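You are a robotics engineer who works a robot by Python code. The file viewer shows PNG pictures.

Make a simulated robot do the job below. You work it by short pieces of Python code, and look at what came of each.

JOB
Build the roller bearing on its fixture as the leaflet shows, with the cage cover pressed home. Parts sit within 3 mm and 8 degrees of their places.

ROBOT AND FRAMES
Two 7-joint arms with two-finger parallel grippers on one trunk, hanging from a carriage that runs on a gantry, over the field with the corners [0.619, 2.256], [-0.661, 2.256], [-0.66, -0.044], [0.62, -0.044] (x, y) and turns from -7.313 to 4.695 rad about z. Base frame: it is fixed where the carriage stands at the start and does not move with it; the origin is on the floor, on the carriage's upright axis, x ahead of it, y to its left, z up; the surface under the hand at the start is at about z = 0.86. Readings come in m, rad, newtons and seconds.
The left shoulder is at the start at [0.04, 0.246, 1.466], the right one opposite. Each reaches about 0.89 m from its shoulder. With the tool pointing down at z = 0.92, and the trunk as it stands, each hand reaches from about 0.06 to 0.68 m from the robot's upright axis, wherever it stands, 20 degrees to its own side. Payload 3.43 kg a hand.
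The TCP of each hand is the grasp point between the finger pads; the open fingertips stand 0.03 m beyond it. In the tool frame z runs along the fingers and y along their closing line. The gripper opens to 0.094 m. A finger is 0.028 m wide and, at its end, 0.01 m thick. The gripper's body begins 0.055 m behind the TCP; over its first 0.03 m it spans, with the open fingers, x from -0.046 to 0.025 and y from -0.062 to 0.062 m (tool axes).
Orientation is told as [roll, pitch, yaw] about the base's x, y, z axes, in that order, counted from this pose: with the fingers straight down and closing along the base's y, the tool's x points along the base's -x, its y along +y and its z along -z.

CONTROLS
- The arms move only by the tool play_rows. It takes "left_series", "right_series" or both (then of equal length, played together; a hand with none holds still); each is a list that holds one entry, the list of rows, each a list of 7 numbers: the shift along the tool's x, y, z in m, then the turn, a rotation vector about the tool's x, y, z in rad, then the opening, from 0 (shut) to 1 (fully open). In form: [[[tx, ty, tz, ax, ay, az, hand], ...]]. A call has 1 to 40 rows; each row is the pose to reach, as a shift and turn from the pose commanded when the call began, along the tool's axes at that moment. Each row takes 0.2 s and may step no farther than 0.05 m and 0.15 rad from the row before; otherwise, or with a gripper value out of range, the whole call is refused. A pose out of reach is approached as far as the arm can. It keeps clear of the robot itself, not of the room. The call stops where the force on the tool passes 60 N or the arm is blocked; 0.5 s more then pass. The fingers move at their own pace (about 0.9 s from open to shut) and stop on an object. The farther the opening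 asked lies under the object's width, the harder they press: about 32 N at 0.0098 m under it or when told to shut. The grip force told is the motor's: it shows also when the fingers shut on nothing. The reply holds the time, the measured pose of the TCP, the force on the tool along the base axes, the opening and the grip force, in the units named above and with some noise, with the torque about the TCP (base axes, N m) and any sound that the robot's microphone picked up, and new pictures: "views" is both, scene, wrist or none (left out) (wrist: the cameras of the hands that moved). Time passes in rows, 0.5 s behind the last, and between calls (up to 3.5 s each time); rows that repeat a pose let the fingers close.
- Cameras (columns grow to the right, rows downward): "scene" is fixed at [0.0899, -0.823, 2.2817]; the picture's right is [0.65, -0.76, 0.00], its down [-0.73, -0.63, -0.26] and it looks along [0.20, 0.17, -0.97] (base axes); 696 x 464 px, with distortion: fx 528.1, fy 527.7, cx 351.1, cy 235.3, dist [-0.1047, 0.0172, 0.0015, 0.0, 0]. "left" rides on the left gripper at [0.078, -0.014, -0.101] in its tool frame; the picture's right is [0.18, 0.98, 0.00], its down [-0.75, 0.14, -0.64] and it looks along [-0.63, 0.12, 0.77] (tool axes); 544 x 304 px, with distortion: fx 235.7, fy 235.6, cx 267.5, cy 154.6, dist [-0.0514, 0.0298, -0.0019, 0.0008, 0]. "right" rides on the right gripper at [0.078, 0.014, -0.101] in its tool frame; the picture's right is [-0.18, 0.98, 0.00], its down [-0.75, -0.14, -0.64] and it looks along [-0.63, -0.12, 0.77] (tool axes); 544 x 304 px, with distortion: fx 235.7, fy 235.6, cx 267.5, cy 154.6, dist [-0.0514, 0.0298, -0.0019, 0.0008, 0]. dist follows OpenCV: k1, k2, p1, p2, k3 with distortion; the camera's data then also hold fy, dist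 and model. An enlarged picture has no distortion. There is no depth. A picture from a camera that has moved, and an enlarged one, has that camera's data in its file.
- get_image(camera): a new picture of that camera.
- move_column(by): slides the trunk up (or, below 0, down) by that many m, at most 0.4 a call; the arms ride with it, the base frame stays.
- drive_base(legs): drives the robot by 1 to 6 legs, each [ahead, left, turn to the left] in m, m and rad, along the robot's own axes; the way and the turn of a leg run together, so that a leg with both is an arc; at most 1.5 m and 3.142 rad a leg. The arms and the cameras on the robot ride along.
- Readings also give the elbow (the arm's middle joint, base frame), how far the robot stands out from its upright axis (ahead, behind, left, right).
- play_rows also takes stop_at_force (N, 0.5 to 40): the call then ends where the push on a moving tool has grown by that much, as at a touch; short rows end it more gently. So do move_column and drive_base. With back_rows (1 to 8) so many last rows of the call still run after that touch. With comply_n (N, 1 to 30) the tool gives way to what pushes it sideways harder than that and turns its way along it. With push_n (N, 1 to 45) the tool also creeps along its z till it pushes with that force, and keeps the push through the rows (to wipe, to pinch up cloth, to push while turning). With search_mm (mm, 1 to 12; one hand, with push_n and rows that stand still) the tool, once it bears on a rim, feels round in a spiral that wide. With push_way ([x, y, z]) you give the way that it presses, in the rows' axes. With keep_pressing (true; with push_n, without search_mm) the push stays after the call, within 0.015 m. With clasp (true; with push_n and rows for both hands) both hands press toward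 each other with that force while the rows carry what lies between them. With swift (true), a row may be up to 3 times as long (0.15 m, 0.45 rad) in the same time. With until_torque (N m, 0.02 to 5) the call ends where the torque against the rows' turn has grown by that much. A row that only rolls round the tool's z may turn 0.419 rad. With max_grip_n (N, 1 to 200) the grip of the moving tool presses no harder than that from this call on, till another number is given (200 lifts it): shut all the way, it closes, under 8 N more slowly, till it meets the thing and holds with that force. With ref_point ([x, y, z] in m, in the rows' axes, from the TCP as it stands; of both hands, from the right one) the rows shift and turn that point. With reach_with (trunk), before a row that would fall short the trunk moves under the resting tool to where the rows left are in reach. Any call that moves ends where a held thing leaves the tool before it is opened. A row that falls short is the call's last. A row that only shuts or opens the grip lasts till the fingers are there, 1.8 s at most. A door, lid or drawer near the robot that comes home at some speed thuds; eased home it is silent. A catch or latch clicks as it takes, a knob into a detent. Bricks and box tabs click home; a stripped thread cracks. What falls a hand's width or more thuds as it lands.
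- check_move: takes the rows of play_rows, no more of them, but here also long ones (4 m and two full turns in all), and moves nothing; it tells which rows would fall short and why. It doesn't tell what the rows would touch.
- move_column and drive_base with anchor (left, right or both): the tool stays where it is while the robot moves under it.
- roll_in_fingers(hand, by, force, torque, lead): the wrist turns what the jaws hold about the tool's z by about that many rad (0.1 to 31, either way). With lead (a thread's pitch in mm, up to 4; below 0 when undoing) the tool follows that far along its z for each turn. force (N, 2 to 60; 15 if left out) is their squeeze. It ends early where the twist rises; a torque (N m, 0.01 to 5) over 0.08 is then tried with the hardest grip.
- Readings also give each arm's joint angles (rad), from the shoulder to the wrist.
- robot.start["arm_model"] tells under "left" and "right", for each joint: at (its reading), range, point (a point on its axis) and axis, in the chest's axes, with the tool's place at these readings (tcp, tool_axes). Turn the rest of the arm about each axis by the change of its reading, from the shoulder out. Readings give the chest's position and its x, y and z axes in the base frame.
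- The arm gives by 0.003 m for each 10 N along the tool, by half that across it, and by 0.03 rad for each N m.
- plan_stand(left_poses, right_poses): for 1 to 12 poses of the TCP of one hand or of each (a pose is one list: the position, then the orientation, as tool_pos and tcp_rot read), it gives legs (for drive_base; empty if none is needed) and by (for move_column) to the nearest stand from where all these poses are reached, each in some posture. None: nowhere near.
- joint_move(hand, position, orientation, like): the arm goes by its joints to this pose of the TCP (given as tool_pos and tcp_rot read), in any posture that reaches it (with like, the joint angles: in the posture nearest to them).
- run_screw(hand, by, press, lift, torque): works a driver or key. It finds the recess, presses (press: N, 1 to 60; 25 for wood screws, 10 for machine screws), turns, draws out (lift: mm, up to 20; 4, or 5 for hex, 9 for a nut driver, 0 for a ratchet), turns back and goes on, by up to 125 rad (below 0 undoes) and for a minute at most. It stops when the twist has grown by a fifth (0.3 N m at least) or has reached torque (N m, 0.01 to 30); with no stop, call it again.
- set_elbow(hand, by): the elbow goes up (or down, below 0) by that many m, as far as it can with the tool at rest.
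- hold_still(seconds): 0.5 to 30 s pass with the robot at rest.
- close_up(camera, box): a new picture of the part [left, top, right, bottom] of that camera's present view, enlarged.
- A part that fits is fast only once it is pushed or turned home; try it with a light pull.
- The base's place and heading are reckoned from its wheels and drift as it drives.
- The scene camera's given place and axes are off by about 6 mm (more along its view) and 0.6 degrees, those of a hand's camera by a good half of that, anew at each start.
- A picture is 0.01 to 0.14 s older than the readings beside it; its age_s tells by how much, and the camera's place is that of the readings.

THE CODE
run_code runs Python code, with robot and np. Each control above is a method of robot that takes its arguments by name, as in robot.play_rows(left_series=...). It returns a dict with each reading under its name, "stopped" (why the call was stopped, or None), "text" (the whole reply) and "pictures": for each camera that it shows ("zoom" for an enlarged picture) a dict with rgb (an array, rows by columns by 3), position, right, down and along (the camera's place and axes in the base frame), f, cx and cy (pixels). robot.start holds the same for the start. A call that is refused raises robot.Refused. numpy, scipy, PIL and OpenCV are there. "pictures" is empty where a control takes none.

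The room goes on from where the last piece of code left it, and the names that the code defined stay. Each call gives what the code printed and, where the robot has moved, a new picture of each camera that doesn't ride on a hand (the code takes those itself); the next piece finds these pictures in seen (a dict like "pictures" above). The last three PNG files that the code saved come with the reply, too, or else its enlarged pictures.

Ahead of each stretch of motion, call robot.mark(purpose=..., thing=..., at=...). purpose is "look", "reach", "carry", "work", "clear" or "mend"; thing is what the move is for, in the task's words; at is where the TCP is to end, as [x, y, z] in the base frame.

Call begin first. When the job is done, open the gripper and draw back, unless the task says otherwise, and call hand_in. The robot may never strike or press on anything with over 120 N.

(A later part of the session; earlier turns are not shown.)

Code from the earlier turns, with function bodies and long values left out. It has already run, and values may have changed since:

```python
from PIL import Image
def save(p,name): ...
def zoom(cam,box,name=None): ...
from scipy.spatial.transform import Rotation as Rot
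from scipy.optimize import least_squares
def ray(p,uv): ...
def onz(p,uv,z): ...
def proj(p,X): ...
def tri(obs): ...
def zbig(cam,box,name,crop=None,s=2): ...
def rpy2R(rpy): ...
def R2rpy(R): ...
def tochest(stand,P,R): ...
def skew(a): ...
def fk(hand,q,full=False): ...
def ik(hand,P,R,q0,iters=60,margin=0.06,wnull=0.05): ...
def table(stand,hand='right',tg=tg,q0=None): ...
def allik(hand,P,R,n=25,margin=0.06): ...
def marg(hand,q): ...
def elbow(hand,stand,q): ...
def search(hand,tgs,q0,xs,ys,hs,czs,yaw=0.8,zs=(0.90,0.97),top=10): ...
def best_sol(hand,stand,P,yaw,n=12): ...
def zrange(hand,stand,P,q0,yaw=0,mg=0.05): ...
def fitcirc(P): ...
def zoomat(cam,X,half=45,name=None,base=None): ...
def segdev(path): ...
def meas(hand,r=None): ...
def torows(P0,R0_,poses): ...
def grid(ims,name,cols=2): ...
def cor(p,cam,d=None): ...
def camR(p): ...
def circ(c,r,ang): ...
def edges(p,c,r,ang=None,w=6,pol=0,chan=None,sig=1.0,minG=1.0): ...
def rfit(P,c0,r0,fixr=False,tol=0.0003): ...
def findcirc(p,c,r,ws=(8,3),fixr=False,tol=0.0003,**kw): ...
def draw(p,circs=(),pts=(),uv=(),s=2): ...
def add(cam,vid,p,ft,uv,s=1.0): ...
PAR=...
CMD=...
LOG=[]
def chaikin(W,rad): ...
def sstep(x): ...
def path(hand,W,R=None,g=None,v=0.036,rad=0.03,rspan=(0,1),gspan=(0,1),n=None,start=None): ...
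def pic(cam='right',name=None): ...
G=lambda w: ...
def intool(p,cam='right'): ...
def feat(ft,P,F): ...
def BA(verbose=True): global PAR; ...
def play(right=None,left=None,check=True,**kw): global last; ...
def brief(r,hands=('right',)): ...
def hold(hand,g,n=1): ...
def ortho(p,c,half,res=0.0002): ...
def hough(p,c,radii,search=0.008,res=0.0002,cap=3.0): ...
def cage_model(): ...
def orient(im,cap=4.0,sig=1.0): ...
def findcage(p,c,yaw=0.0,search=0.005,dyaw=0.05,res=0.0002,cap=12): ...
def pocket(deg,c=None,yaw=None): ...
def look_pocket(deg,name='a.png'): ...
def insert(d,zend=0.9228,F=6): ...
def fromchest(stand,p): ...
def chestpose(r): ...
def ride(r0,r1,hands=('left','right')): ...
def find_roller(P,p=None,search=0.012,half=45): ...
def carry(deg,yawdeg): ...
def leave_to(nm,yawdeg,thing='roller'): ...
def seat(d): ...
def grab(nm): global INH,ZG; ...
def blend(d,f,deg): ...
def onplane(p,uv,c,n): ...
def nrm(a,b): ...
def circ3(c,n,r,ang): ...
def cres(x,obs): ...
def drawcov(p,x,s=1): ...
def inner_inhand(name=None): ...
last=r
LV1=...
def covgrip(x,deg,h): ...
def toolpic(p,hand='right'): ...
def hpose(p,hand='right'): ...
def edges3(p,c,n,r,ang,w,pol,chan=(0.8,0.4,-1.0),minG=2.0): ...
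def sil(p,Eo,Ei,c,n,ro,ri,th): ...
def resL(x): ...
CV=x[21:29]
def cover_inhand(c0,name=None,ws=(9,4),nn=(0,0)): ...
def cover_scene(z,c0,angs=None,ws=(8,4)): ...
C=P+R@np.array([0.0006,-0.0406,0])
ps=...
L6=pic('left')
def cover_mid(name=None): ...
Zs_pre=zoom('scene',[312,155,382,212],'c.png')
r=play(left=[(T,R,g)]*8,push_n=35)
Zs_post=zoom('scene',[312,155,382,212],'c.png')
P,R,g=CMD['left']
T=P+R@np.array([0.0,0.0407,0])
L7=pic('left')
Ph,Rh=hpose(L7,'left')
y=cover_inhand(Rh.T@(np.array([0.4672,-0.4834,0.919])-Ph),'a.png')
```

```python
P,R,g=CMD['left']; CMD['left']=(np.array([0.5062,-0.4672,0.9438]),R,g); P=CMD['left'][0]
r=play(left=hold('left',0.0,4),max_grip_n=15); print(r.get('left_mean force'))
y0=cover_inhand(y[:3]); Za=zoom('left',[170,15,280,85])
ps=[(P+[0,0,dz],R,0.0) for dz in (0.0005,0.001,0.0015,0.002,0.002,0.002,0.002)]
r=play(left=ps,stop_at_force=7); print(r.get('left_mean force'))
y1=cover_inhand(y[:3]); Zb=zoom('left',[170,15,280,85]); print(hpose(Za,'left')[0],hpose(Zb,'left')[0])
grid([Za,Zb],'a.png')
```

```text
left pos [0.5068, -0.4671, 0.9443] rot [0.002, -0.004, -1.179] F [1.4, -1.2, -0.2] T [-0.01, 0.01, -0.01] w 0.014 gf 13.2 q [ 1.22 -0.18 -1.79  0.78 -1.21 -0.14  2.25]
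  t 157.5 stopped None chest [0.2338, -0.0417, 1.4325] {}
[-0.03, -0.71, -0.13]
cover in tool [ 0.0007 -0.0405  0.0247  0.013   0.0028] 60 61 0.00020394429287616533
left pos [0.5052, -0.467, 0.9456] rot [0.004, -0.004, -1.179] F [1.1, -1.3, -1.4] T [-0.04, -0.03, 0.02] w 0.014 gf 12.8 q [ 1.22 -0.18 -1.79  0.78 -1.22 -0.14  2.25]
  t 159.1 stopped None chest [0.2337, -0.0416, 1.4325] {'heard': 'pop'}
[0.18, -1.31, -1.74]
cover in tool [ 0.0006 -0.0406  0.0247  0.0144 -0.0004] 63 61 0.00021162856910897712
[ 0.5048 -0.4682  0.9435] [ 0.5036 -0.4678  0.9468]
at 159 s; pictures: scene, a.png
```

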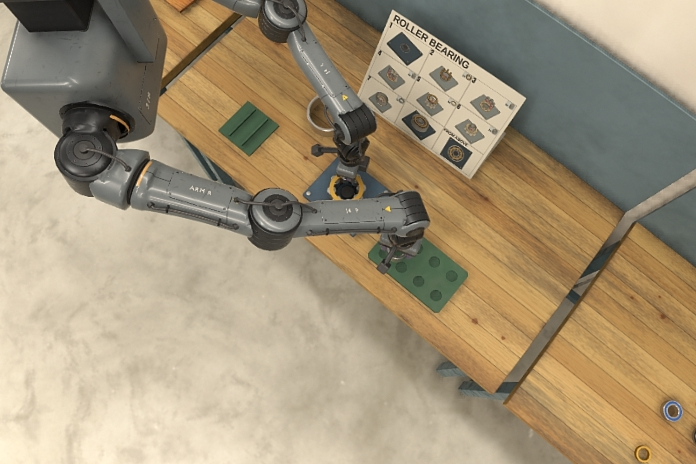

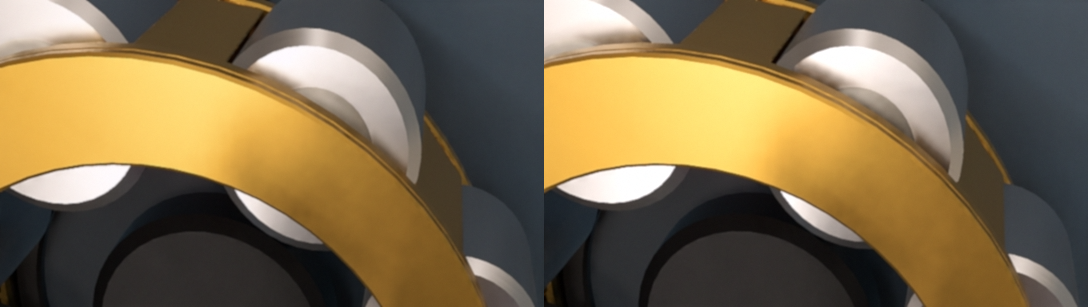

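```python
P,R,g=CMD['left']
robot.mark(purpose='mend',thing='cage cover',at=[float(P[0]),float(P[1]),0.944])
play(left=path('left',[P+[0,0,0.018]],v=0.008),max_grip_n=200)
y=cover_inhand(y[:3],'a.png')
L3=pic('left'); Ph,Rh=hpose(L3,'left'); cw=Ph+Rh@y[:3]; print(Ph,R2rpy(Rh),CMD['left'][0],'cover',cw,Rh@-nrm(y[3],y[4]))
zc=cor(zoom('left',[100,0,340,165]),'left')
for zz in (0.911,0.912,0.913,0.914): print(findcage(zc,[0.468,-0.484,zz],0.0,search=0.008,dyaw=0.03))
Zs_h=zoom('scene',[312,155,382,212],'c.png'); cs_=cover_scene(Zs_h,cw)
```

```text
left pos [0.5048, -0.467, 0.9622] rot [0.006, -0.004, -1.179] F [-0.1, -0.1, -1.9] T [0.03, -0.05, 0.03] w 0.0136 gf 32.4 q [ 1.25 -0.16 -1.76  0.84 -1.25 -0.16  2.28]
  t 160.3 stopped None chest [0.2337, -0.0415, 1.4325] {}
cover in tool [ 0.0007 -0.0405  0.0245  0.0197  0.0034] 56 63 0.00021921701138329086
[ 0.5042 -0.468   0.9627] [ 0.0058 -0.0039 -1.1779] [ 0.5062 -0.4672  0.9638] cover [ 0.4667 -0.4828  0.938 ] [-0.0025 -0.0181  0.9998]
(0.28177401423454285, array([ 0.4672, -0.4846,  0.911 ]), 0.006000000000000005)
(0.2662620544433594, array([ 0.467, -0.484,  0.912]), 0.006000000000000005)
(0.22050519287586212, array([ 0.4672, -0.4832,  0.913 ]), 0.0020000000000000018)
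(0.20097537338733673, array([ 0.4674, -0.4824,  0.914 ]), -0.0019999999999999983)
scene cover [ 0.467 -0.482  0.938] 77 97 0.00024149563645094185
at 160 s; pictures: scene, a.png, c.png
```

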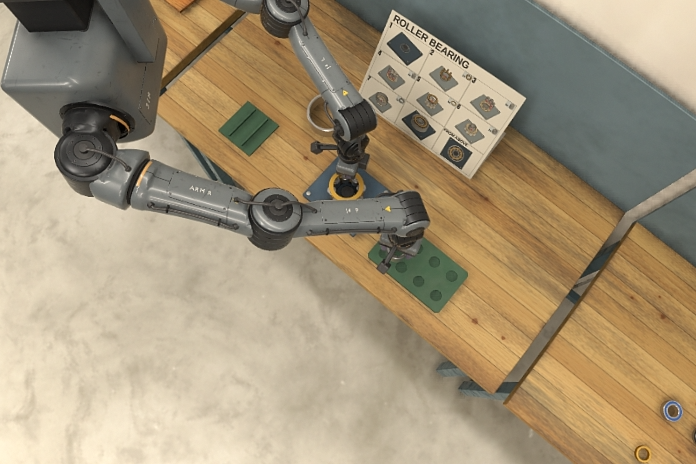

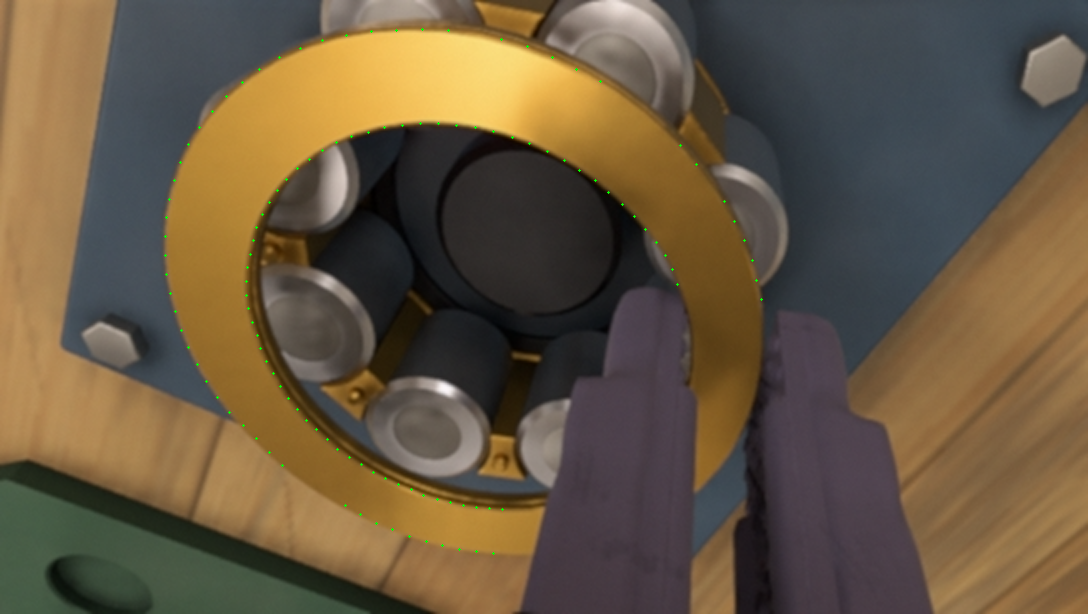

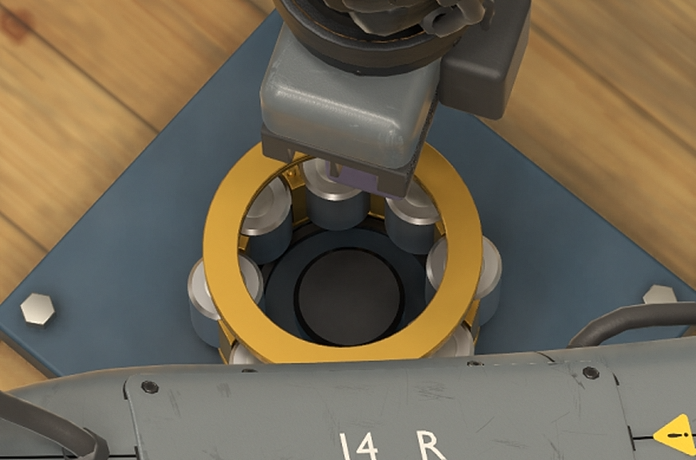

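```python
P,R,g=CMD['left']; d=np.array([0.0001,-0.0009]); Rn=Rot.from_rotvec([-0.008,0.002,0]).as_matrix()@R
ps=[(np.array([*(P[:2]+d),P[2]-dz]),Rn,g) for dz in (0.003,0.008,0.012,0.015,0.017,0.0185,0.020,0.021,0.022,0.023)]
r=play(left=ps,stop_at_force=8)
y=cover_inhand(y[:3],'a.png')
L5=pic('left'); Ph,Rh=hpose(L5,'left'); cw=Ph+Rh@y[:3]; print(Ph,R2rpy(Rh),CMD['left'][0],'cover',cw,Rh@-nrm(y[3],y[4]))
Zs_h=zoom('scene',[312,155,382,212],'c.png'); cs_=cover_scene(Zs_h,[0.467,-0.483,0.919])
```

```text
left pos [0.5068, -0.4681, 0.9424] rot [-0.008, -0.011, -1.179] F [0.2, -1.3, 0.7] T [0.12, 0.07, 0.0] w 0.0134 gf 31.9 q [ 1.21 -0.16 -1.78  0.8  -1.21 -0.16  2.24]
  t 163.2 stopped stopped in row 10 (left hand): the force on the tool changed by as much as was asked; the commanded pose now lies on the row's line, as far along as the tool got chest [0.2338, -0.0418, 1.4324] {'heard': 'snap'}
cover in tool [ 0.0006 -0.0406  0.0252  0.0197  0.0111] 63 61 0.00021828368374732926
[ 0.5057 -0.4677  0.9449] [-0.0078 -0.0113 -1.1789] [ 0.5063 -0.4681  0.9424] cover [ 0.4679 -0.483   0.92  ] [ 0.0002 -0.009   1.    ]
scene cover [ 0.4674 -0.4828  0.919 ] 67 89 0.00020649372459439347
at 163 s; pictures: scene, a.png, c.png
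```

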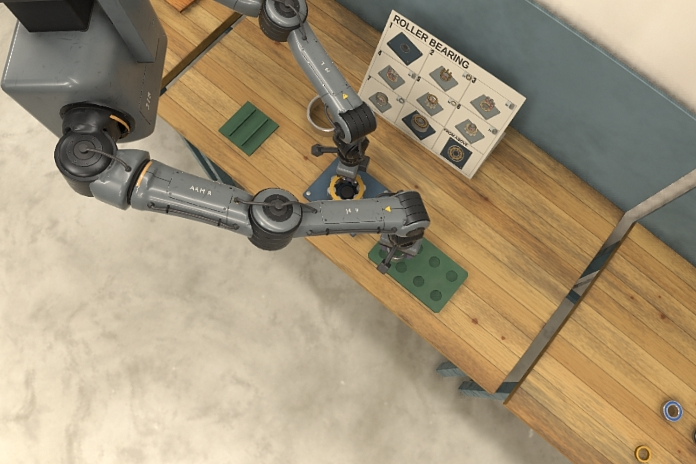

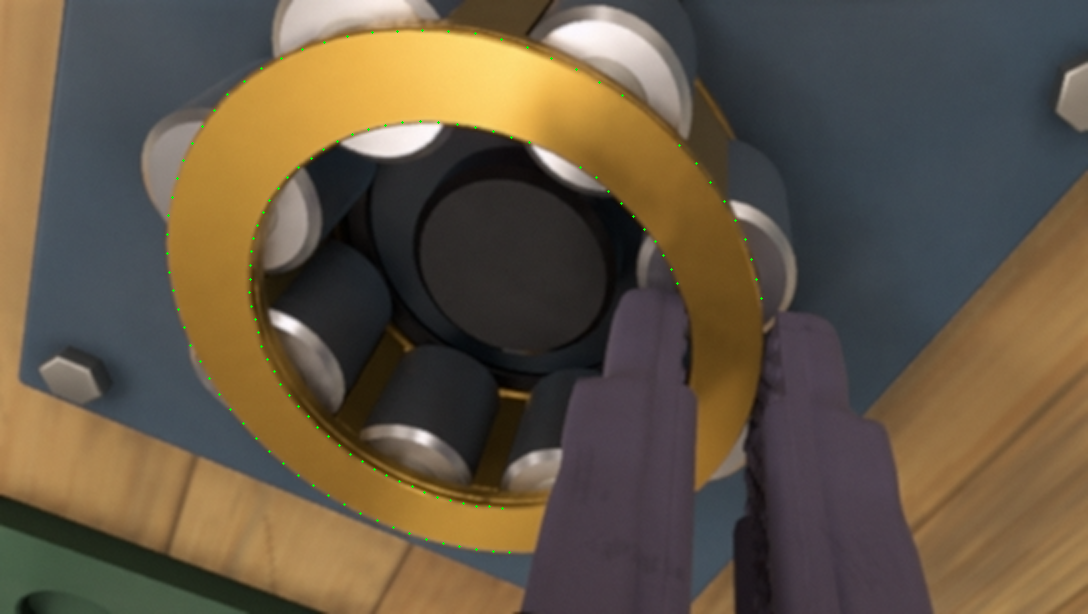

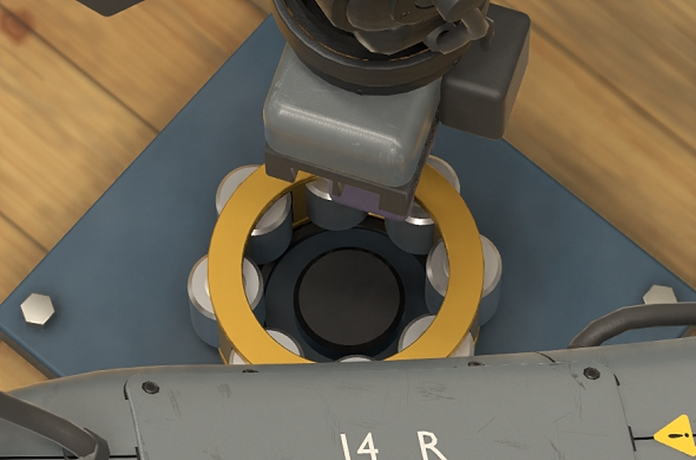

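```python
P,R,g=CMD['left']
robot.mark(purpose='work',thing='cage cover',at=[float(P[0]),float(P[1]),float(P[2]+0.001)])
ps=[(P+[0,0,dz],R,0.0) for dz in (0.00025,0.0005,0.00075,0.001,0.001,0.001,0.001,0.001)]
r=play(left=ps,stop_at_force=4); print(r.get('left_mean force'))
Zs_h2=zoom('scene',[312,155,382,212]); cs_=cover_scene(Zs_h2,[0.467,-0.483,0.919])
y=cover_inhand(y[:3],'a.png')
```

```text
left pos [0.5068, -0.468, 0.9424] rot [-0.008, -0.011, -1.179] F [0.8, -0.8, -3.4] T [0.07, 0.01, -0.04] w 0.0134 gf 32.2 q [ 1.21 -0.16 -1.78  0.8  -1.21 -0.16  2.24]
  t 164.9 stopped None chest [0.2338, -0.0417, 1.4325] {}
[0.55, -1.95, -3.39]
scene cover [ 0.4674 -0.4828  0.919 ] 67 89 0.00020528022919078306
cover in tool [ 0.0006 -0.0406  0.0251  0.0205  0.0116] 62 61 0.00020826565918033446
at 165 s; pictures: scene, a.png
```

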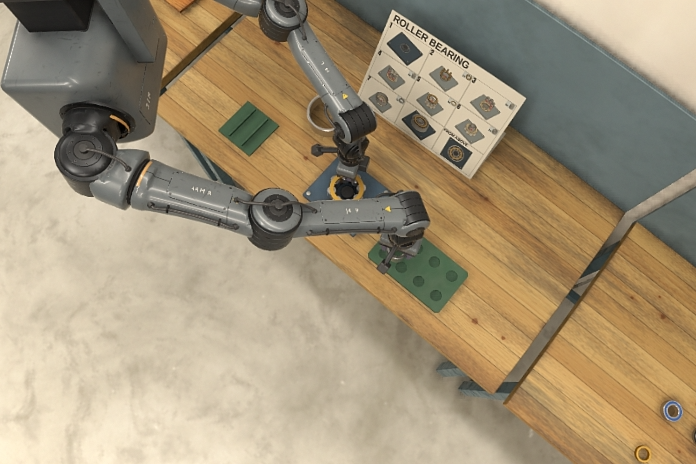

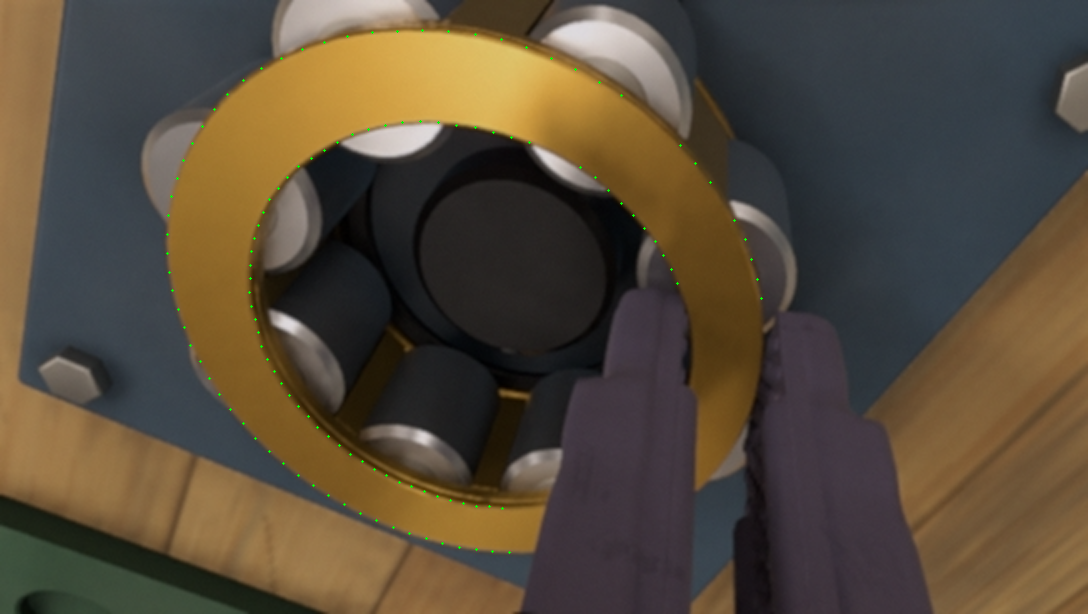

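```python
P,R,g=CMD['left']; C=P+R@np.array([0.0006,-0.0406,0]); print(C)
robot.mark(purpose='work',thing='cage cover',at=[float(C[0]),float(C[1]),0.948])
ps=[(P+[0,0,-0.0005],R,G(0.024))]
Rn=Rot.from_rotvec([0.006,0.008,0]).as_matrix()@R
ps+=path('left',[[P[0],P[1],0.959],[C[0],C[1],0.959],[C[0],C[1],0.954]],R=Rn,g=G(0.074),start=ps[-1],rad=[0.006,0.004],v=0.012,gspan=(0.3,0.8))
play(left=ps)
ym,Ph=cover_mid()
cs_=cover_scene(zoom('scene',[312,155,382,212]),[0.467,-0.483,0.919])
P,R,g=CMD['left']; d=np.clip(ym[:2]-Ph[:2],-0.003,0.003)*0.8
r=play(left=[(np.array([*(P[:2]+d),P[2]-dz]),R,g) for dz in np.arange(0.002,0.0181,0.002)],stop_at_force=28)
ym2,Ph=cover_mid('a.png'); print(Ph)
cs_=cover_scene(zoom('scene',[312,155,382,212],'c.png'),[0.467,-0.483,0.919])
```

```text
[ 0.4685 -0.483   0.9436]
left pos [0.4674, -0.4825, 0.9545] rot [-0.009, -0.006, -1.18] F [-0.9, -0.1, -0.9] T [0.0, 0.01, -0.02] w 0.0737 gf 0.2 q [ 1.21 -0.27 -1.76  0.71 -1.24 -0.15  2.26]
  t 167.3 stopped None chest [0.2338, -0.0416, 1.4325] {}
cover [ 0.4675 -0.4823  0.9185  0.0104 -0.0116] in tool [-0.0004  0.0005  0.0358] 60 84 0.00015257479594286277
scene cover [ 0.4672 -0.4829  0.919 ] 48 32 0.00024055549127041664
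left pos [0.4659, -0.4827, 0.9486] rot [-0.005, 0.0, -1.179] F [-1.2, -0.3, 1.3] T [0.02, -0.03, 0.04] w 0.0736 gf 0.0 q [ 1.2  -0.3  -1.77  0.65 -1.23 -0.14  2.23]
  t 169.8 stopped stopped in row 9 (left hand): the force on the tool changed by as much as was asked; the commanded pose now lies on the row's line, as far along as the tool got chest [0.2338, -0.0416, 1.4321] {}
cover [ 0.4672 -0.483   0.9196  0.0081 -0.0103] in tool [0.0008 0.0017 0.0294] 61 86 0.00015944917334725223
[ 0.4661 -0.4843  0.949 ]
scene cover [ 0.4673 -0.4828  0.919 ] 50 36 0.0002743911657268894
at 170 s; pictures: scene, a.png, c.png
```

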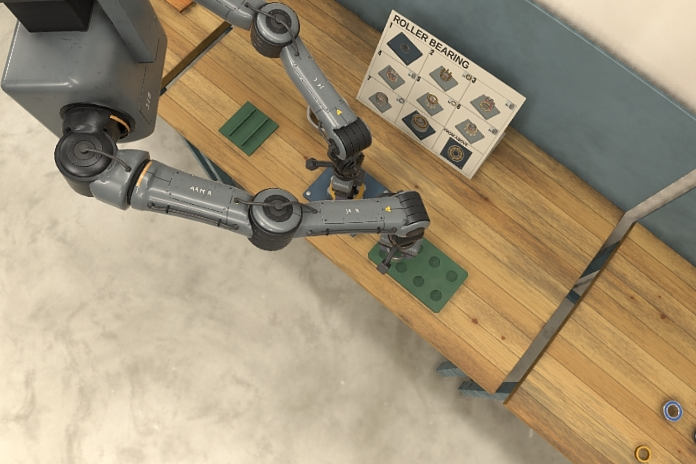

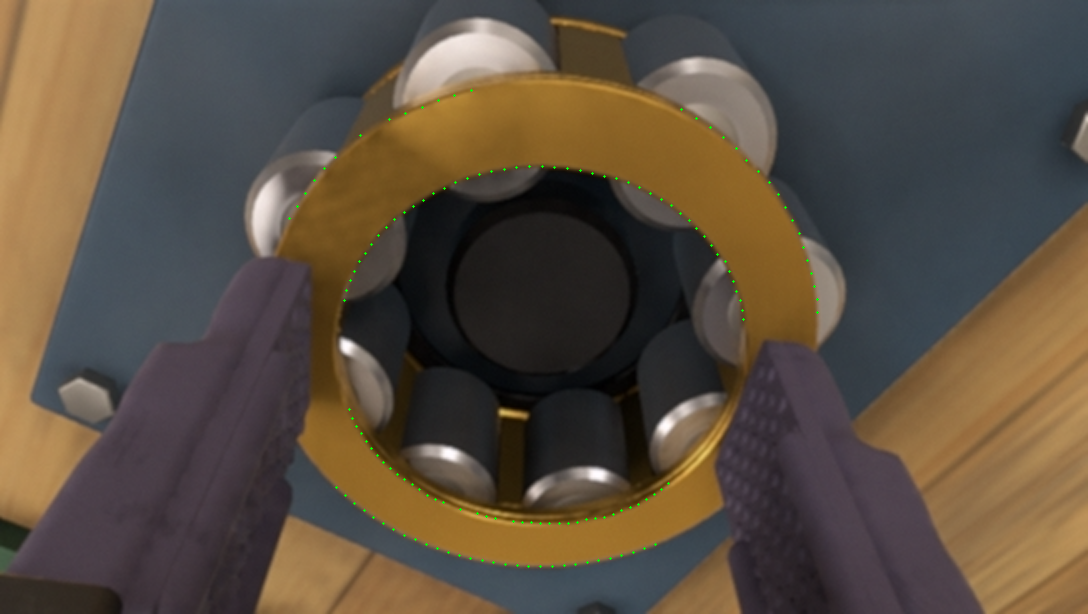

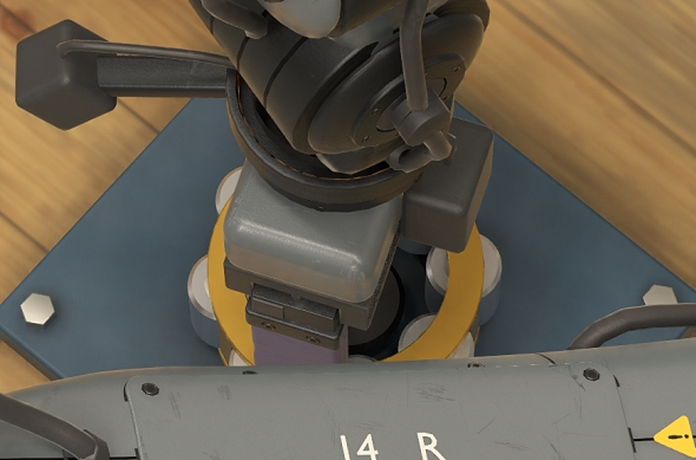

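```python
OC=np.array([0.6185,-0.283]); ua=np.radians(45); U=np.array([np.cos(ua),np.sin(ua)]); LEAN=np.radians(7)
RL=rpy2R([0,-LEAN,ua-np.pi]); RR=rpy2R([0,-LEAN,ua]); print(RL[:,2],RR[:,2])
Pm,Rm=meas('left'); CMD['left']=(np.array([0.4665,-0.483,0.9486]),CMD['left'][1],CMD['left'][2])
Pm,Rm=meas('right'); print(Pm,CMD['right'][0],R2rpy(Rm),R2rpy(CMD['right'][1])); CMD['right']=(Pm,Rm,CMD['right'][2])
P=CMD['left'][0]; TL=OC+0.088*U
psl=path('left',[[P[0],P[1],0.975],[*TL,0.975],[*TL,0.955]],R=RL,g=G(0.036),rad=[0.018,0.02],rspan=(0.06,0.95),gspan=(0.1,0.8))
P=CMD['right'][0]; FC=np.array([0.4675,-0.4835])
psr=hold('right',CMD['right'][2],3)+path('right',[[P[0],P[1],0.998],[*FC,0.998],[*FC,0.988]],R=rpy2R([0,0,ua]),rad=[0.024,0.015],rspan=(0.05,0.95),n=len(psl))
psl+= [psl[-1]]*3
print(len(psl),min(np.linalg.norm(a[0]-b[0]) for a,b in zip(psl,psr)))
robot.mark(purpose='carry',thing='inner ring',at=[*map(float,FC),0.95])
play(left=psl,right=psr)
IN=inner_inhand()
p=pic('right','a.png'); Ph,Rh=hpose(p); print(Ph,R2rpy(Rh),CMD['right'][0])
Zh=zoom('right',[150,0,390,150],'b.png')
Zs_h=zoom('scene',[305,150,390,215],'c.png')
```

```text
[-0.0862 -0.0862 -0.9925] [ 0.0862  0.0862 -0.9925]
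[ 0.4158 -0.7015  0.9741] [ 0.42  -0.7    0.975] [ 0.002 -0.007  0.348] [0.     0.     0.3491]
18 0.22534051203184013
right pos [0.4677, -0.4817, 0.9891] rot [0.002, -0.002, 0.781] F [0.5, -0.4, -4.0] T [-0.01, -0.01, -0.01] w 0.0552 gf 31.8 q [ 1.33  0.35 -1.77  1.41 -1.25 -0.18  0.96]
left pos [0.6817, -0.2212, 0.9517] rot [0.012, -0.126, -2.357] F [1.0, -0.3, 0.5] T [0.02, 0.03, -0.01] w 0.0359 gf 0.1 q [ 1.34  0.81 -1.97  1.76 -0.92 -0.2   0.98]
  t 173.9 stopped None chest [0.2338, -0.0417, 1.4327] {}
inner in hand 0.88 [-0.0006  0.      0.0191  0.0062 -0.0046] 72
[ 0.4681 -0.4825  0.9889] [ 0.0022 -0.0021  0.7825] [ 0.4675 -0.4835  0.988 ]
at 174 s; pictures: scene, a.png, b.png, c.png
```

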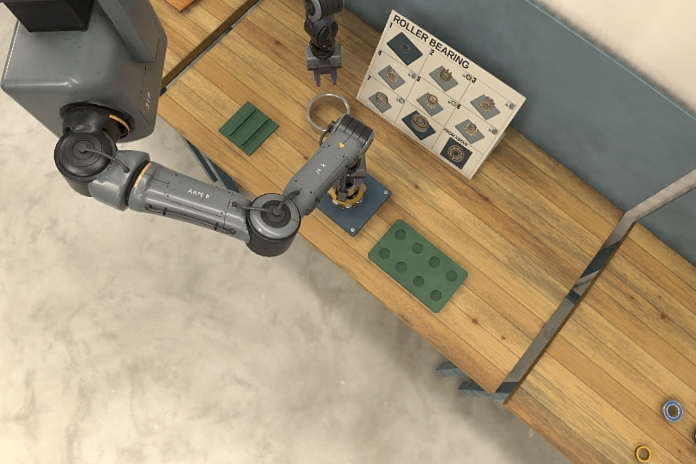

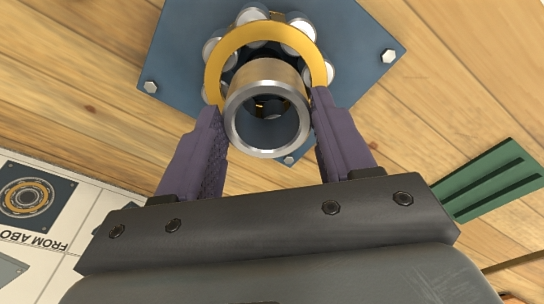

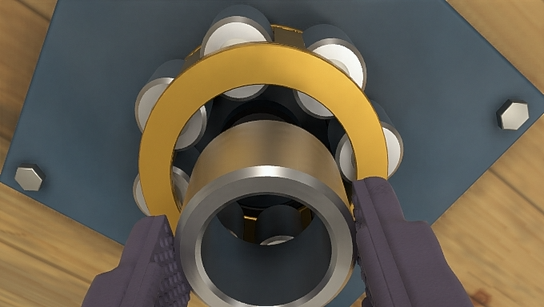

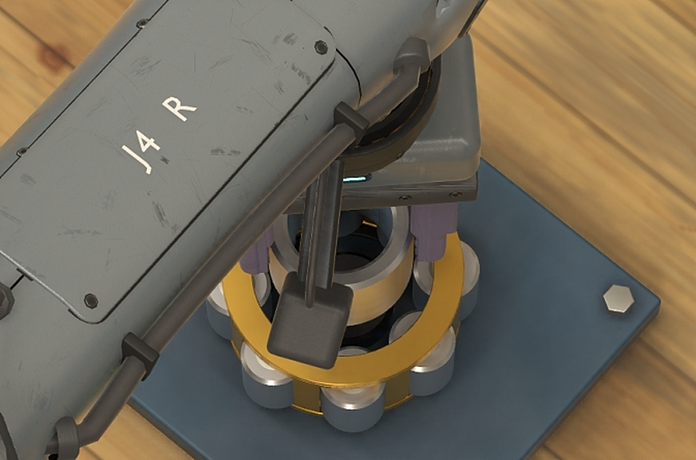

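```python
pc=cor(Zh,'right'); c=np.array([0.4675,-0.4835,0.919]); n=np.array([0,0,1.]); a=np.radians(np.arange(140,311,3))
for w in (8,4):
    Eo=edges3(pc,c,n,0.047,a,w,-1,minG=5); Ei=edges3(pc,c,n,0.0355,a[5:-5],w,1,minG=5)
    st=least_squares(lambda y:np.r_[sil(pc,Eo,Ei,y,n,*CV[5:8]),(y[2]-0.919)*0.5],c,x_scale=1e-3,loss='cauchy',f_scale=0.0003); c=st.x
bm=onz(pc,[(28,179),(515,116)],PAR['bz']); print('cover',c,'bolts',bm.mean(0),np.linalg.norm(bm[0]-bm[1]),2*np.hypot(PAR['bx'],PAR['by']))
bot=Ph+Rh@(IN[:3]+0.042*nrm(IN[3],IN[4])); print('ring bottom',bot,c[:2]-bot[:2])
```

```text
cover [ 0.468  -0.4836  0.9207] bolts [ 0.4689 -0.484   0.8816] 0.21903080401916417 0.218227344794171
ring bottom [ 0.4684 -0.4822  0.9278] [-0.0004 -0.0013]
at 174 s; pictures: none, as the robot has not moved
```

```python
r=insert(np.array([-0.0001,-0.0013]),zend=0.9497,F=6)
p=pic('right'); print(hpose(p)[0],CMD['right'][0]); IN=inner_inhand()
zoom('right',[150,20,390,170],'b.png'); zoom('scene',[305,150,390,215],'c.png');
```

```text
right pos [0.4674, -0.4849, 0.9502] rot [0.002, -0.002, 0.781] F [0.2, -0.8, -3.3] T [-0.01, -0.04, -0.01] w 0.0552 gf 31.9 q [ 1.26  0.32 -1.8   1.33 -1.19 -0.2   0.91]
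  t 176.3 stopped None chest [0.2337, -0.0417, 1.4327] {}
[ 0.4676 -0.4837  0.9487] [ 0.4674 -0.4848  0.9497]
inner in hand 0.88 [-0.0006  0.      0.0191  0.0065 -0.0049] 71
at 176 s; pictures: scene, b.png, c.png
```

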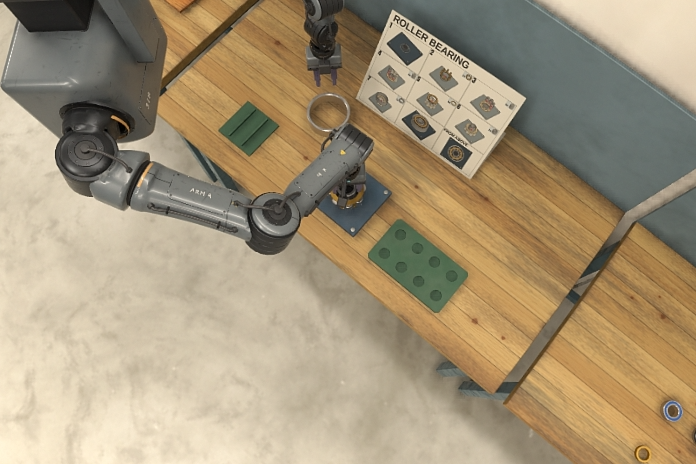

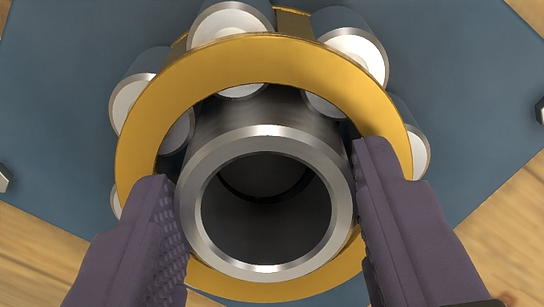

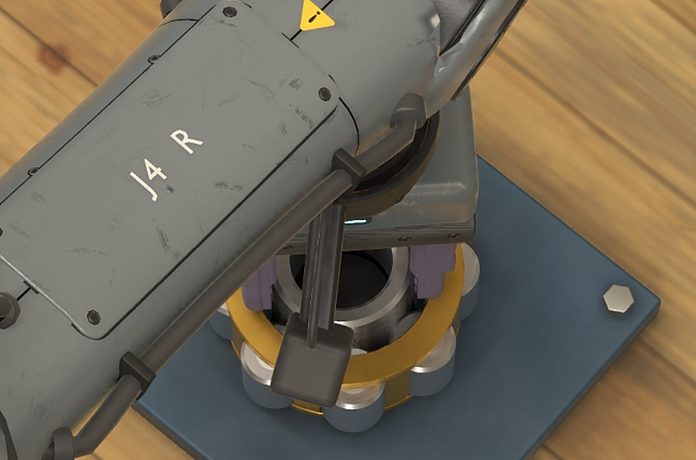

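```python
P,R,g=CMD['right']
robot.mark(purpose='clear',thing='inner ring',at=[*map(float,P)])
r=play(right=[(P,R,G(0.050)),(P,R,G(0.055)),(P,R,G(0.059)),(P,R,G(0.063))])
def ring_world(z,cam,c0,r,ws=(8,3),ang=None):
    pc=cor(z,cam); best=max((hough(pc,[c0[0],c0[1],zz],[0.02608,0.02154],search=0.006)[::-1] for zz in np.arange(0.915,0.934,0.001)),key=lambda a:a[0])
    c,r_,E,n=findcirc(pc,best[1],0.02154,ws=(3,2))
    s=least_squares(lambda x:np.linalg.norm(onplane(pc,E,x[:3],nrm(x[3],x[4]))-x[:3],axis=1)-0.02154,[*c,0,0],x_scale=[1e-3]*3+[1e-2]*2,loss='soft_l1',f_scale=0.0001)
    print('inner ring',round(best[0],2),s.x,len(E)); return s.x
z=zoom('right',[150,20,390,170],'b.png'); ring_world(z,'right',FC,0.02154); zoom('scene',[305,150,390,215],'c.png')
Lo=pic('left'); Zlo=zoomat('left',[*OC,0.89],130,'a.png',Lo)
```

```text
right pos [0.4678, -0.4846, 0.9504] rot [0.0, -0.003, 0.781] F [0.5, -0.8, -0.4] T [0.02, -0.01, 0.02] w 0.0629 gf 0.0 q [ 1.26  0.32 -1.8   1.33 -1.19 -0.2   0.91]
  t 177.9 stopped None chest [0.2338, -0.0418, 1.4327] {}
inner ring 0.9 [ 0.47   -0.4848  0.917   0.0006  0.0021] 72
at 178 s; pictures: scene, b.png, c.png, a.png
```

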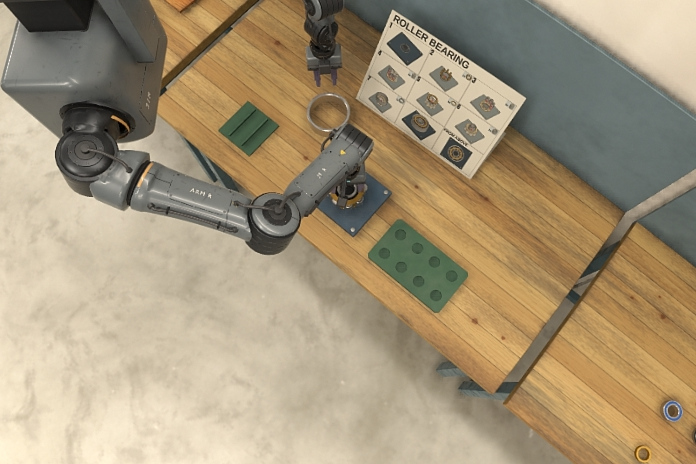

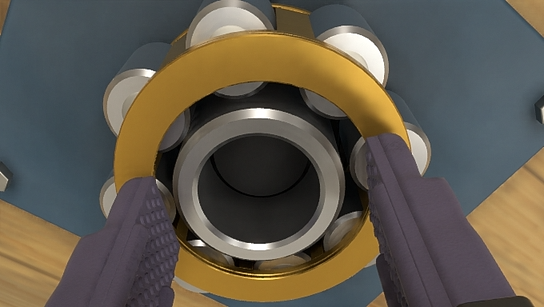

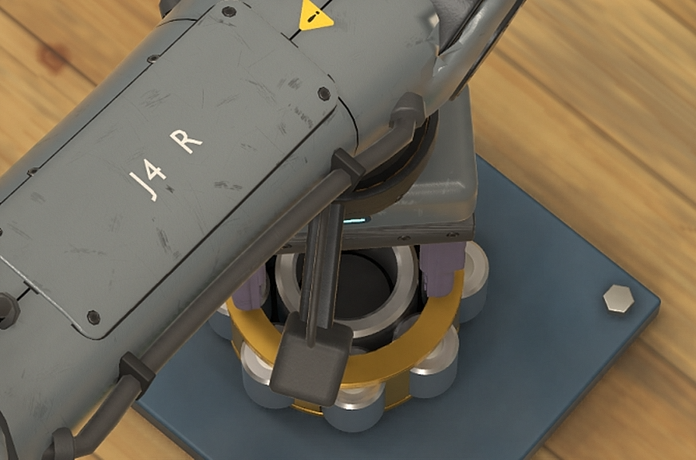

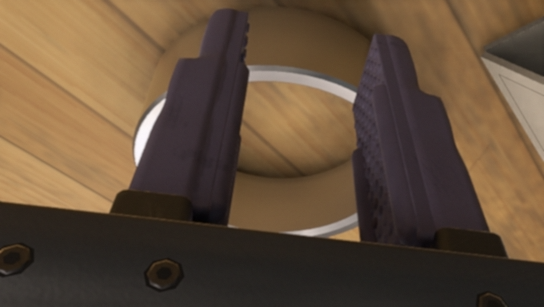

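```python
P=CMD['right'][0]; TR=OC-0.088*U
psr=path('right',[[P[0],P[1],0.975],[*TR,0.975],[*TR,0.953]],R=RR,g=G(0.036),rad=[0.016,0.02],rspan=(0.1,0.95),gspan=(0.12,0.8))
# test the whole two-handed way
seq=[(OC,0.088,0.953),(OC,0.088,0.91),(OC,0.076,0.91),(OC,0.076,0.985),((OC+FC)/2,0.076,0.985),(FC,0.076,0.985),(FC,0.076,0.925),(FC,0.09,0.925),(FC,0.09,0.98)]
tr_=psr+[(np.array([*(c-d*U),z]),RR,G(0.036)) for c,d,z in seq]; tl_=[CMD['left']]*len(psr)+[(np.array([*(c+d*U),z]),RL,G(0.036)) for c,d,z in seq]
c=robot.check_move(right_series=[torows(*CMD['right'][:2],tr_)],left_series=[torows(*CMD['left'][:2],tl_)]); print(len(psr),c['text'])
if 'would fall short' not in c['text']:
    robot.mark(purpose='reach',thing='outer ring',at=[*map(float,OC-0.079*U),0.91])
    play(right=psr)
    Ro=pic('right'); Zro=zoomat('right',[*OC,0.89],130,'a.png',Ro)
    Zs_i=zoom('scene',[312,163,382,215],'b.png'); Zs_o=zoom('scene',[285,60,385,150],'c.png')
```

```text
8 every row is in reach
right pos [0.5562, -0.3445, 0.9545] rot [-0.002, -0.122, 0.785] F [0.5, -0.4, -0.1] T [0.04, -0.02, -0.01] w 0.036 gf 0.1 q [ 1.2   0.05 -1.74  1.26 -1.16 -0.24  1.07]
  t 179.9 stopped None chest [0.2329, -0.0426, 1.433] {}
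at 180 s; pictures: scene, a.png, b.png, c.png
```

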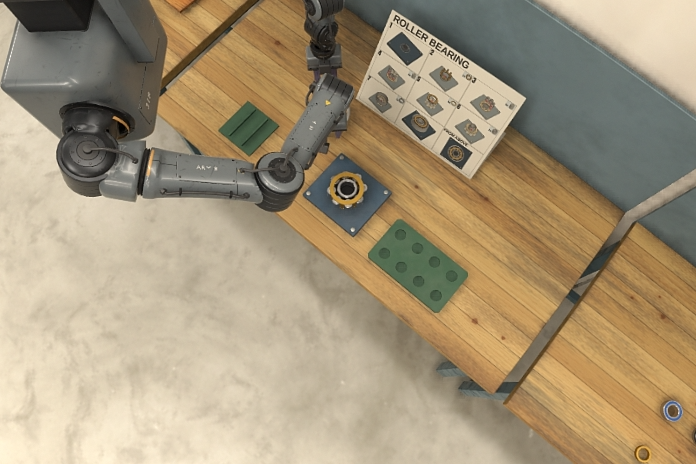

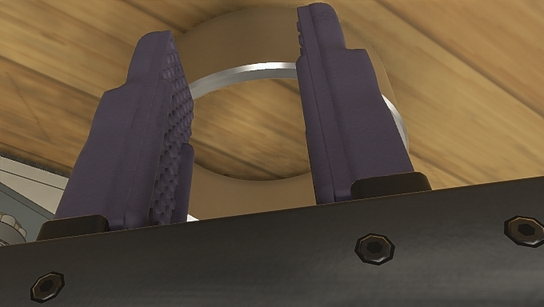

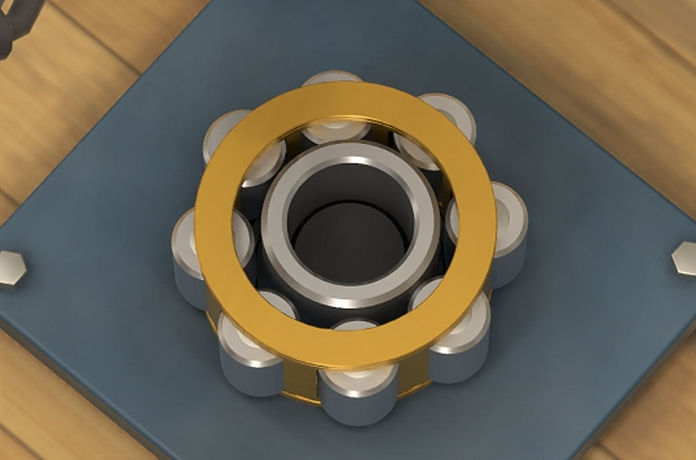

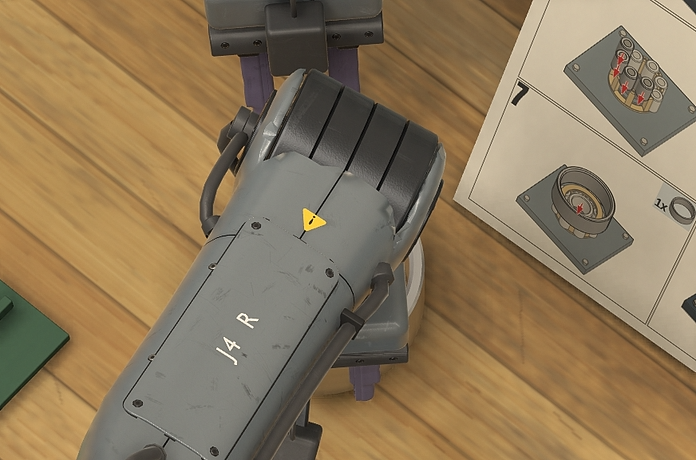

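```python
pc=cor(Zs_i,'scene'); print(cover_scene(Zs_i,[0.467,-0.483,0.919]), hough(pc,[0.4675,-0.4835,0.918],[0.02608,0.02154]))
def rollers_scene(pc):
    out=[]
    for k in range(8):
        a=k*np.pi/4; c0=np.array([0.4672+0.042*np.cos(a),-0.4833+0.042*np.sin(a),0.9125]); c,s=hough(pc,c0,[0.00708,0.0114],search=0.003)
        v=c[:2]-[0.4672,-0.4834]; out.append(c); print(k,round(s,2),'r',round(np.linalg.norm(v)*1000,1),'ang',round(np.degrees(np.arctan2(v[1],v[0])),1))
    return out
rs_=rollers_scene(pc)
pl=cor(LV1['out'],'left'); c0,s=hough(pl,[*OC,0.903],[0.0620,0.0578],search=0.01); print(c0,s)
for r0_ in (0.0575,0.062): print(findcirc(pl,c0,r0_,ws=(3,2),tol=0.0004)[:2])
cs=[((*OC,0.903),0.0620),((*OC,0.903),0.0577),((*OC,0.900),0.055),((*OC,0.863),0.064)]
grid([draw(cor(Zlo,'left'),circs=cs,s=1),draw(cor(Zro,'right'),circs=cs,s=1)],'a.png')
cs=[((*c0[:2],0.903),0.0620),((*c0[:2],0.903),0.0577),((*c0[:2],0.900),0.055),((*c0[:2],0.864),0.055),((*c0[:2],0.901),0.064)]
Image.fromarray(draw(pl,circs=cs,s=2)).save('b.png')
```

```text
scene cover [ 0.4674 -0.4829  0.919 ] 115 118 0.00022513124532932277
[ 0.4674 -0.4829  0.919 ] (array([ 0.4689, -0.4839,  0.918 ]), 0.9165199995040894)
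0 0.38 r 43.8 ang 0.7
1 0.22 r 41.2 ang 45.5
2 0.31 r 42.7 ang 89.5
3 0.38 r 41.9 ang 135.1
4 0.33 r 41.6 ang -179.9
5 0.3 r 41.8 ang -134.5
6 0.31 r 42.3 ang -90.0
7 0.4 r 44.3 ang -44.4
[ 0.6181 -0.2844  0.903 ] 0.7529056072235107
(array([ 0.6179, -0.2843,  0.903 ]), np.float64(0.05706321898706452))
(array([ 0.6179, -0.2843,  0.903 ]), np.float64(0.06182868057893735))
at 180 s; pictures: a.png, b.png
```

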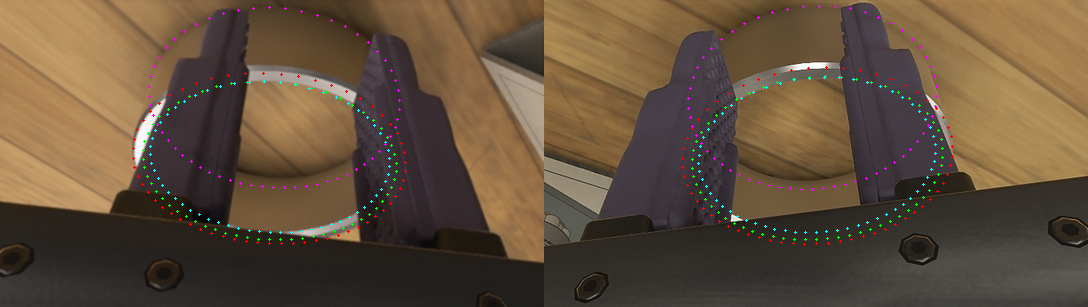

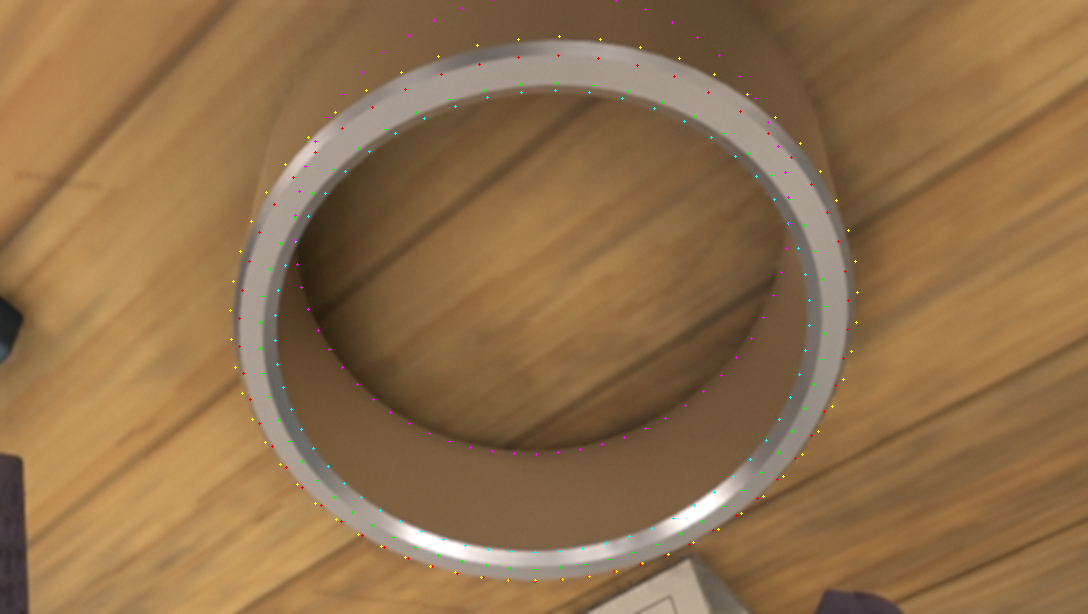

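```python
OC=np.array([0.6188,-0.2835])
def rebase(h):
    p=pic(h); Pc,Rc=hpose(p,h); Pm,Rm=meas(h); P=(Pc+Pm)/2; R=Rot.from_matrix([Rc,Rm]).mean().as_matrix()
    print(h,'rebase',P-CMD[h][0],Rot.from_matrix(R@CMD[h][1].T).as_rotvec()); CMD[h]=(P,R,CMD[h][2])
rebase('left'); rebase('right')
robot.mark(purpose='reach',thing='outer ring',at=[*map(float,OC-0.079*U),0.91])
psl=path('left',[[*(OC+0.085*U),0.912],[*(OC+0.0805*U),0.910]],R=RL,n=6,rad=0.004); psr=path('right',[[*(OC-0.085*U),0.912],[*(OC-0.0805*U),0.910]],R=RR,n=6,rad=0.004)
play(left=psl,right=psr)
a=pic('left'); b=pic('right'); print(hpose(a,'left')[0],hpose(b)[0],CMD['left'][0],CMD['right'][0])
grid([a,b,zoom('left',[190,60,350,160]),zoom('right',[190,60,350,160])],'a.png')
```

```text
left rebase [ 0.0011 -0.0005 -0.0029] [-0.0109 -0.0062  0.0015]
right rebase [-0.      0.0011  0.0013] [-0.0011 -0.0009 -0.0005]
right pos [0.563, -0.3395, 0.9086] rot [-0.002, -0.122, 0.785] F [0.2, -0.1, -0.2] T [-0.01, 0.0, -0.02] w 0.036 gf 0.1 q [ 1.13 -0.01 -1.79  1.11 -1.08 -0.24  0.98]
left pos [0.6756, -0.2276, 0.9105] rot [0.002, -0.125, -2.357] F [0.1, -0.1, 0.0] T [0.01, 0.02, 0.0] w 0.0359 gf 0.0 q [ 1.26  0.74 -1.98  1.65 -0.85 -0.2   0.94]
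  t 181.4 stopped None chest [0.2328, -0.0427, 1.433] {}
[ 0.6749 -0.2268  0.9105] [ 0.5627 -0.3399  0.908 ] [ 0.6757 -0.2266  0.91  ] [ 0.5619 -0.3404  0.91  ]
at 181 s; pictures: scene, a.png
```

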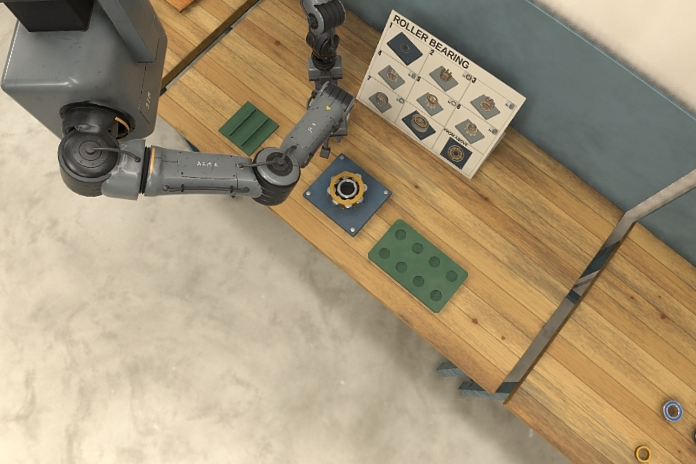

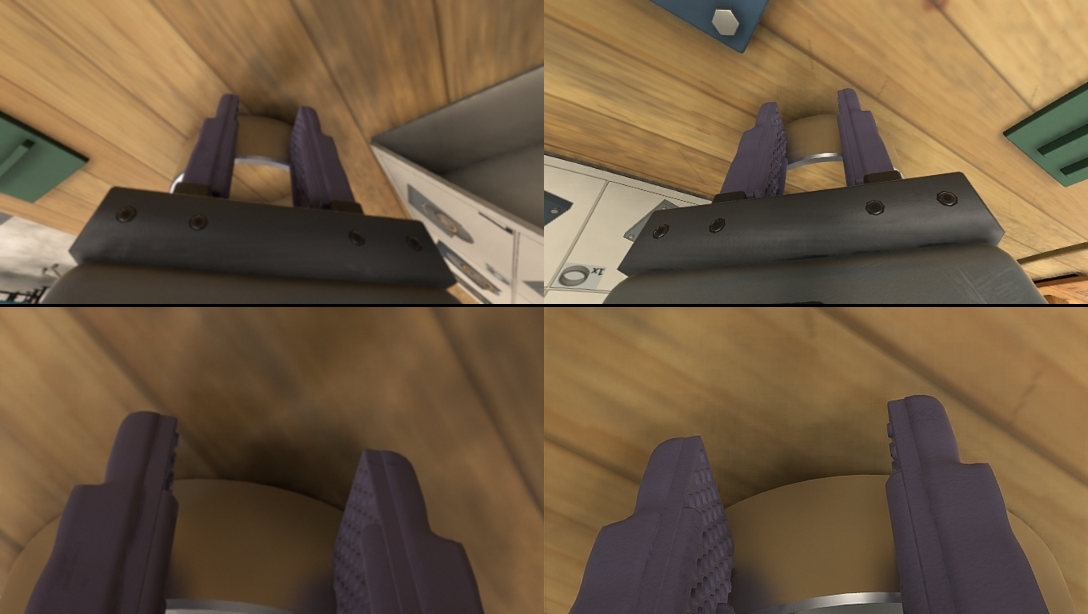

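```python
def clasp(deltas,F=25,ring=None,**kw):
    global last
    a={}
    for h in ('left','right'):
        R=CMD[h][1]; a[h+'_series']=[[[*map(float,R.T@np.array(d,float)),0.0,0.0,0.0,float(CMD[h][2])] for d in deltas]]
    mid=(meas('left')[0]+meas('right')[0])/2+[0,0,-0.028]
    ref=CMD['right'][1].T@(mid-meas('right')[0])
    r=robot.play_rows(**a,clasp=True,push_n=F,ref_point=[*map(float,ref)],**kw); last=r; LOG.append(r)
    for h in ('left','right'): CMD[h]=(meas(h)[0],CMD[h][1],CMD[h][2])
    brief(r,('right','left')); print('mean',r.get('right_mean force'),r.get('left_mean force'),'mid',(meas('left')[0]+meas('right')[0])/2,'sep',meas('left')[0]-meas('right')[0]); return r
robot.mark(purpose='carry',thing='outer ring',at=[*map(float,FC-0.078*U),0.926])
r=clasp([[0,0,0]]*5)
grid([zoom('left',[170,70,370,200]),zoom('right',[170,70,370,200])],'a.png')
```

```text
right pos [0.5657, -0.3377, 0.9086] rot [0.004, -0.089, 0.79] F [-22.3, -14.4, 8.0] T [-0.22, 0.59, 0.27] w 0.0367 gf 2.1 q [ 1.13 -0.06 -1.79  1.06 -1.11 -0.23  0.99]
left pos [0.6736, -0.2276, 0.9108] rot [0.001, -0.088, -2.348] F [16.9, 18.0, 6.4] T [0.49, -0.45, 0.0] w 0.0359 gf 0.4 q [ 1.26  0.71 -1.98  1.64 -0.9  -0.22  0.98]
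  t 182.6 stopped None chest [0.2329, -0.0424, 1.4331] {}
mean [-12.78, -9.29, 5.0] [10.68, 11.86, 5.05] mid [ 0.6197 -0.2827  0.9097] sep [0.1079 0.1101 0.0022]
at 183 s; pictures: scene, a.png
```

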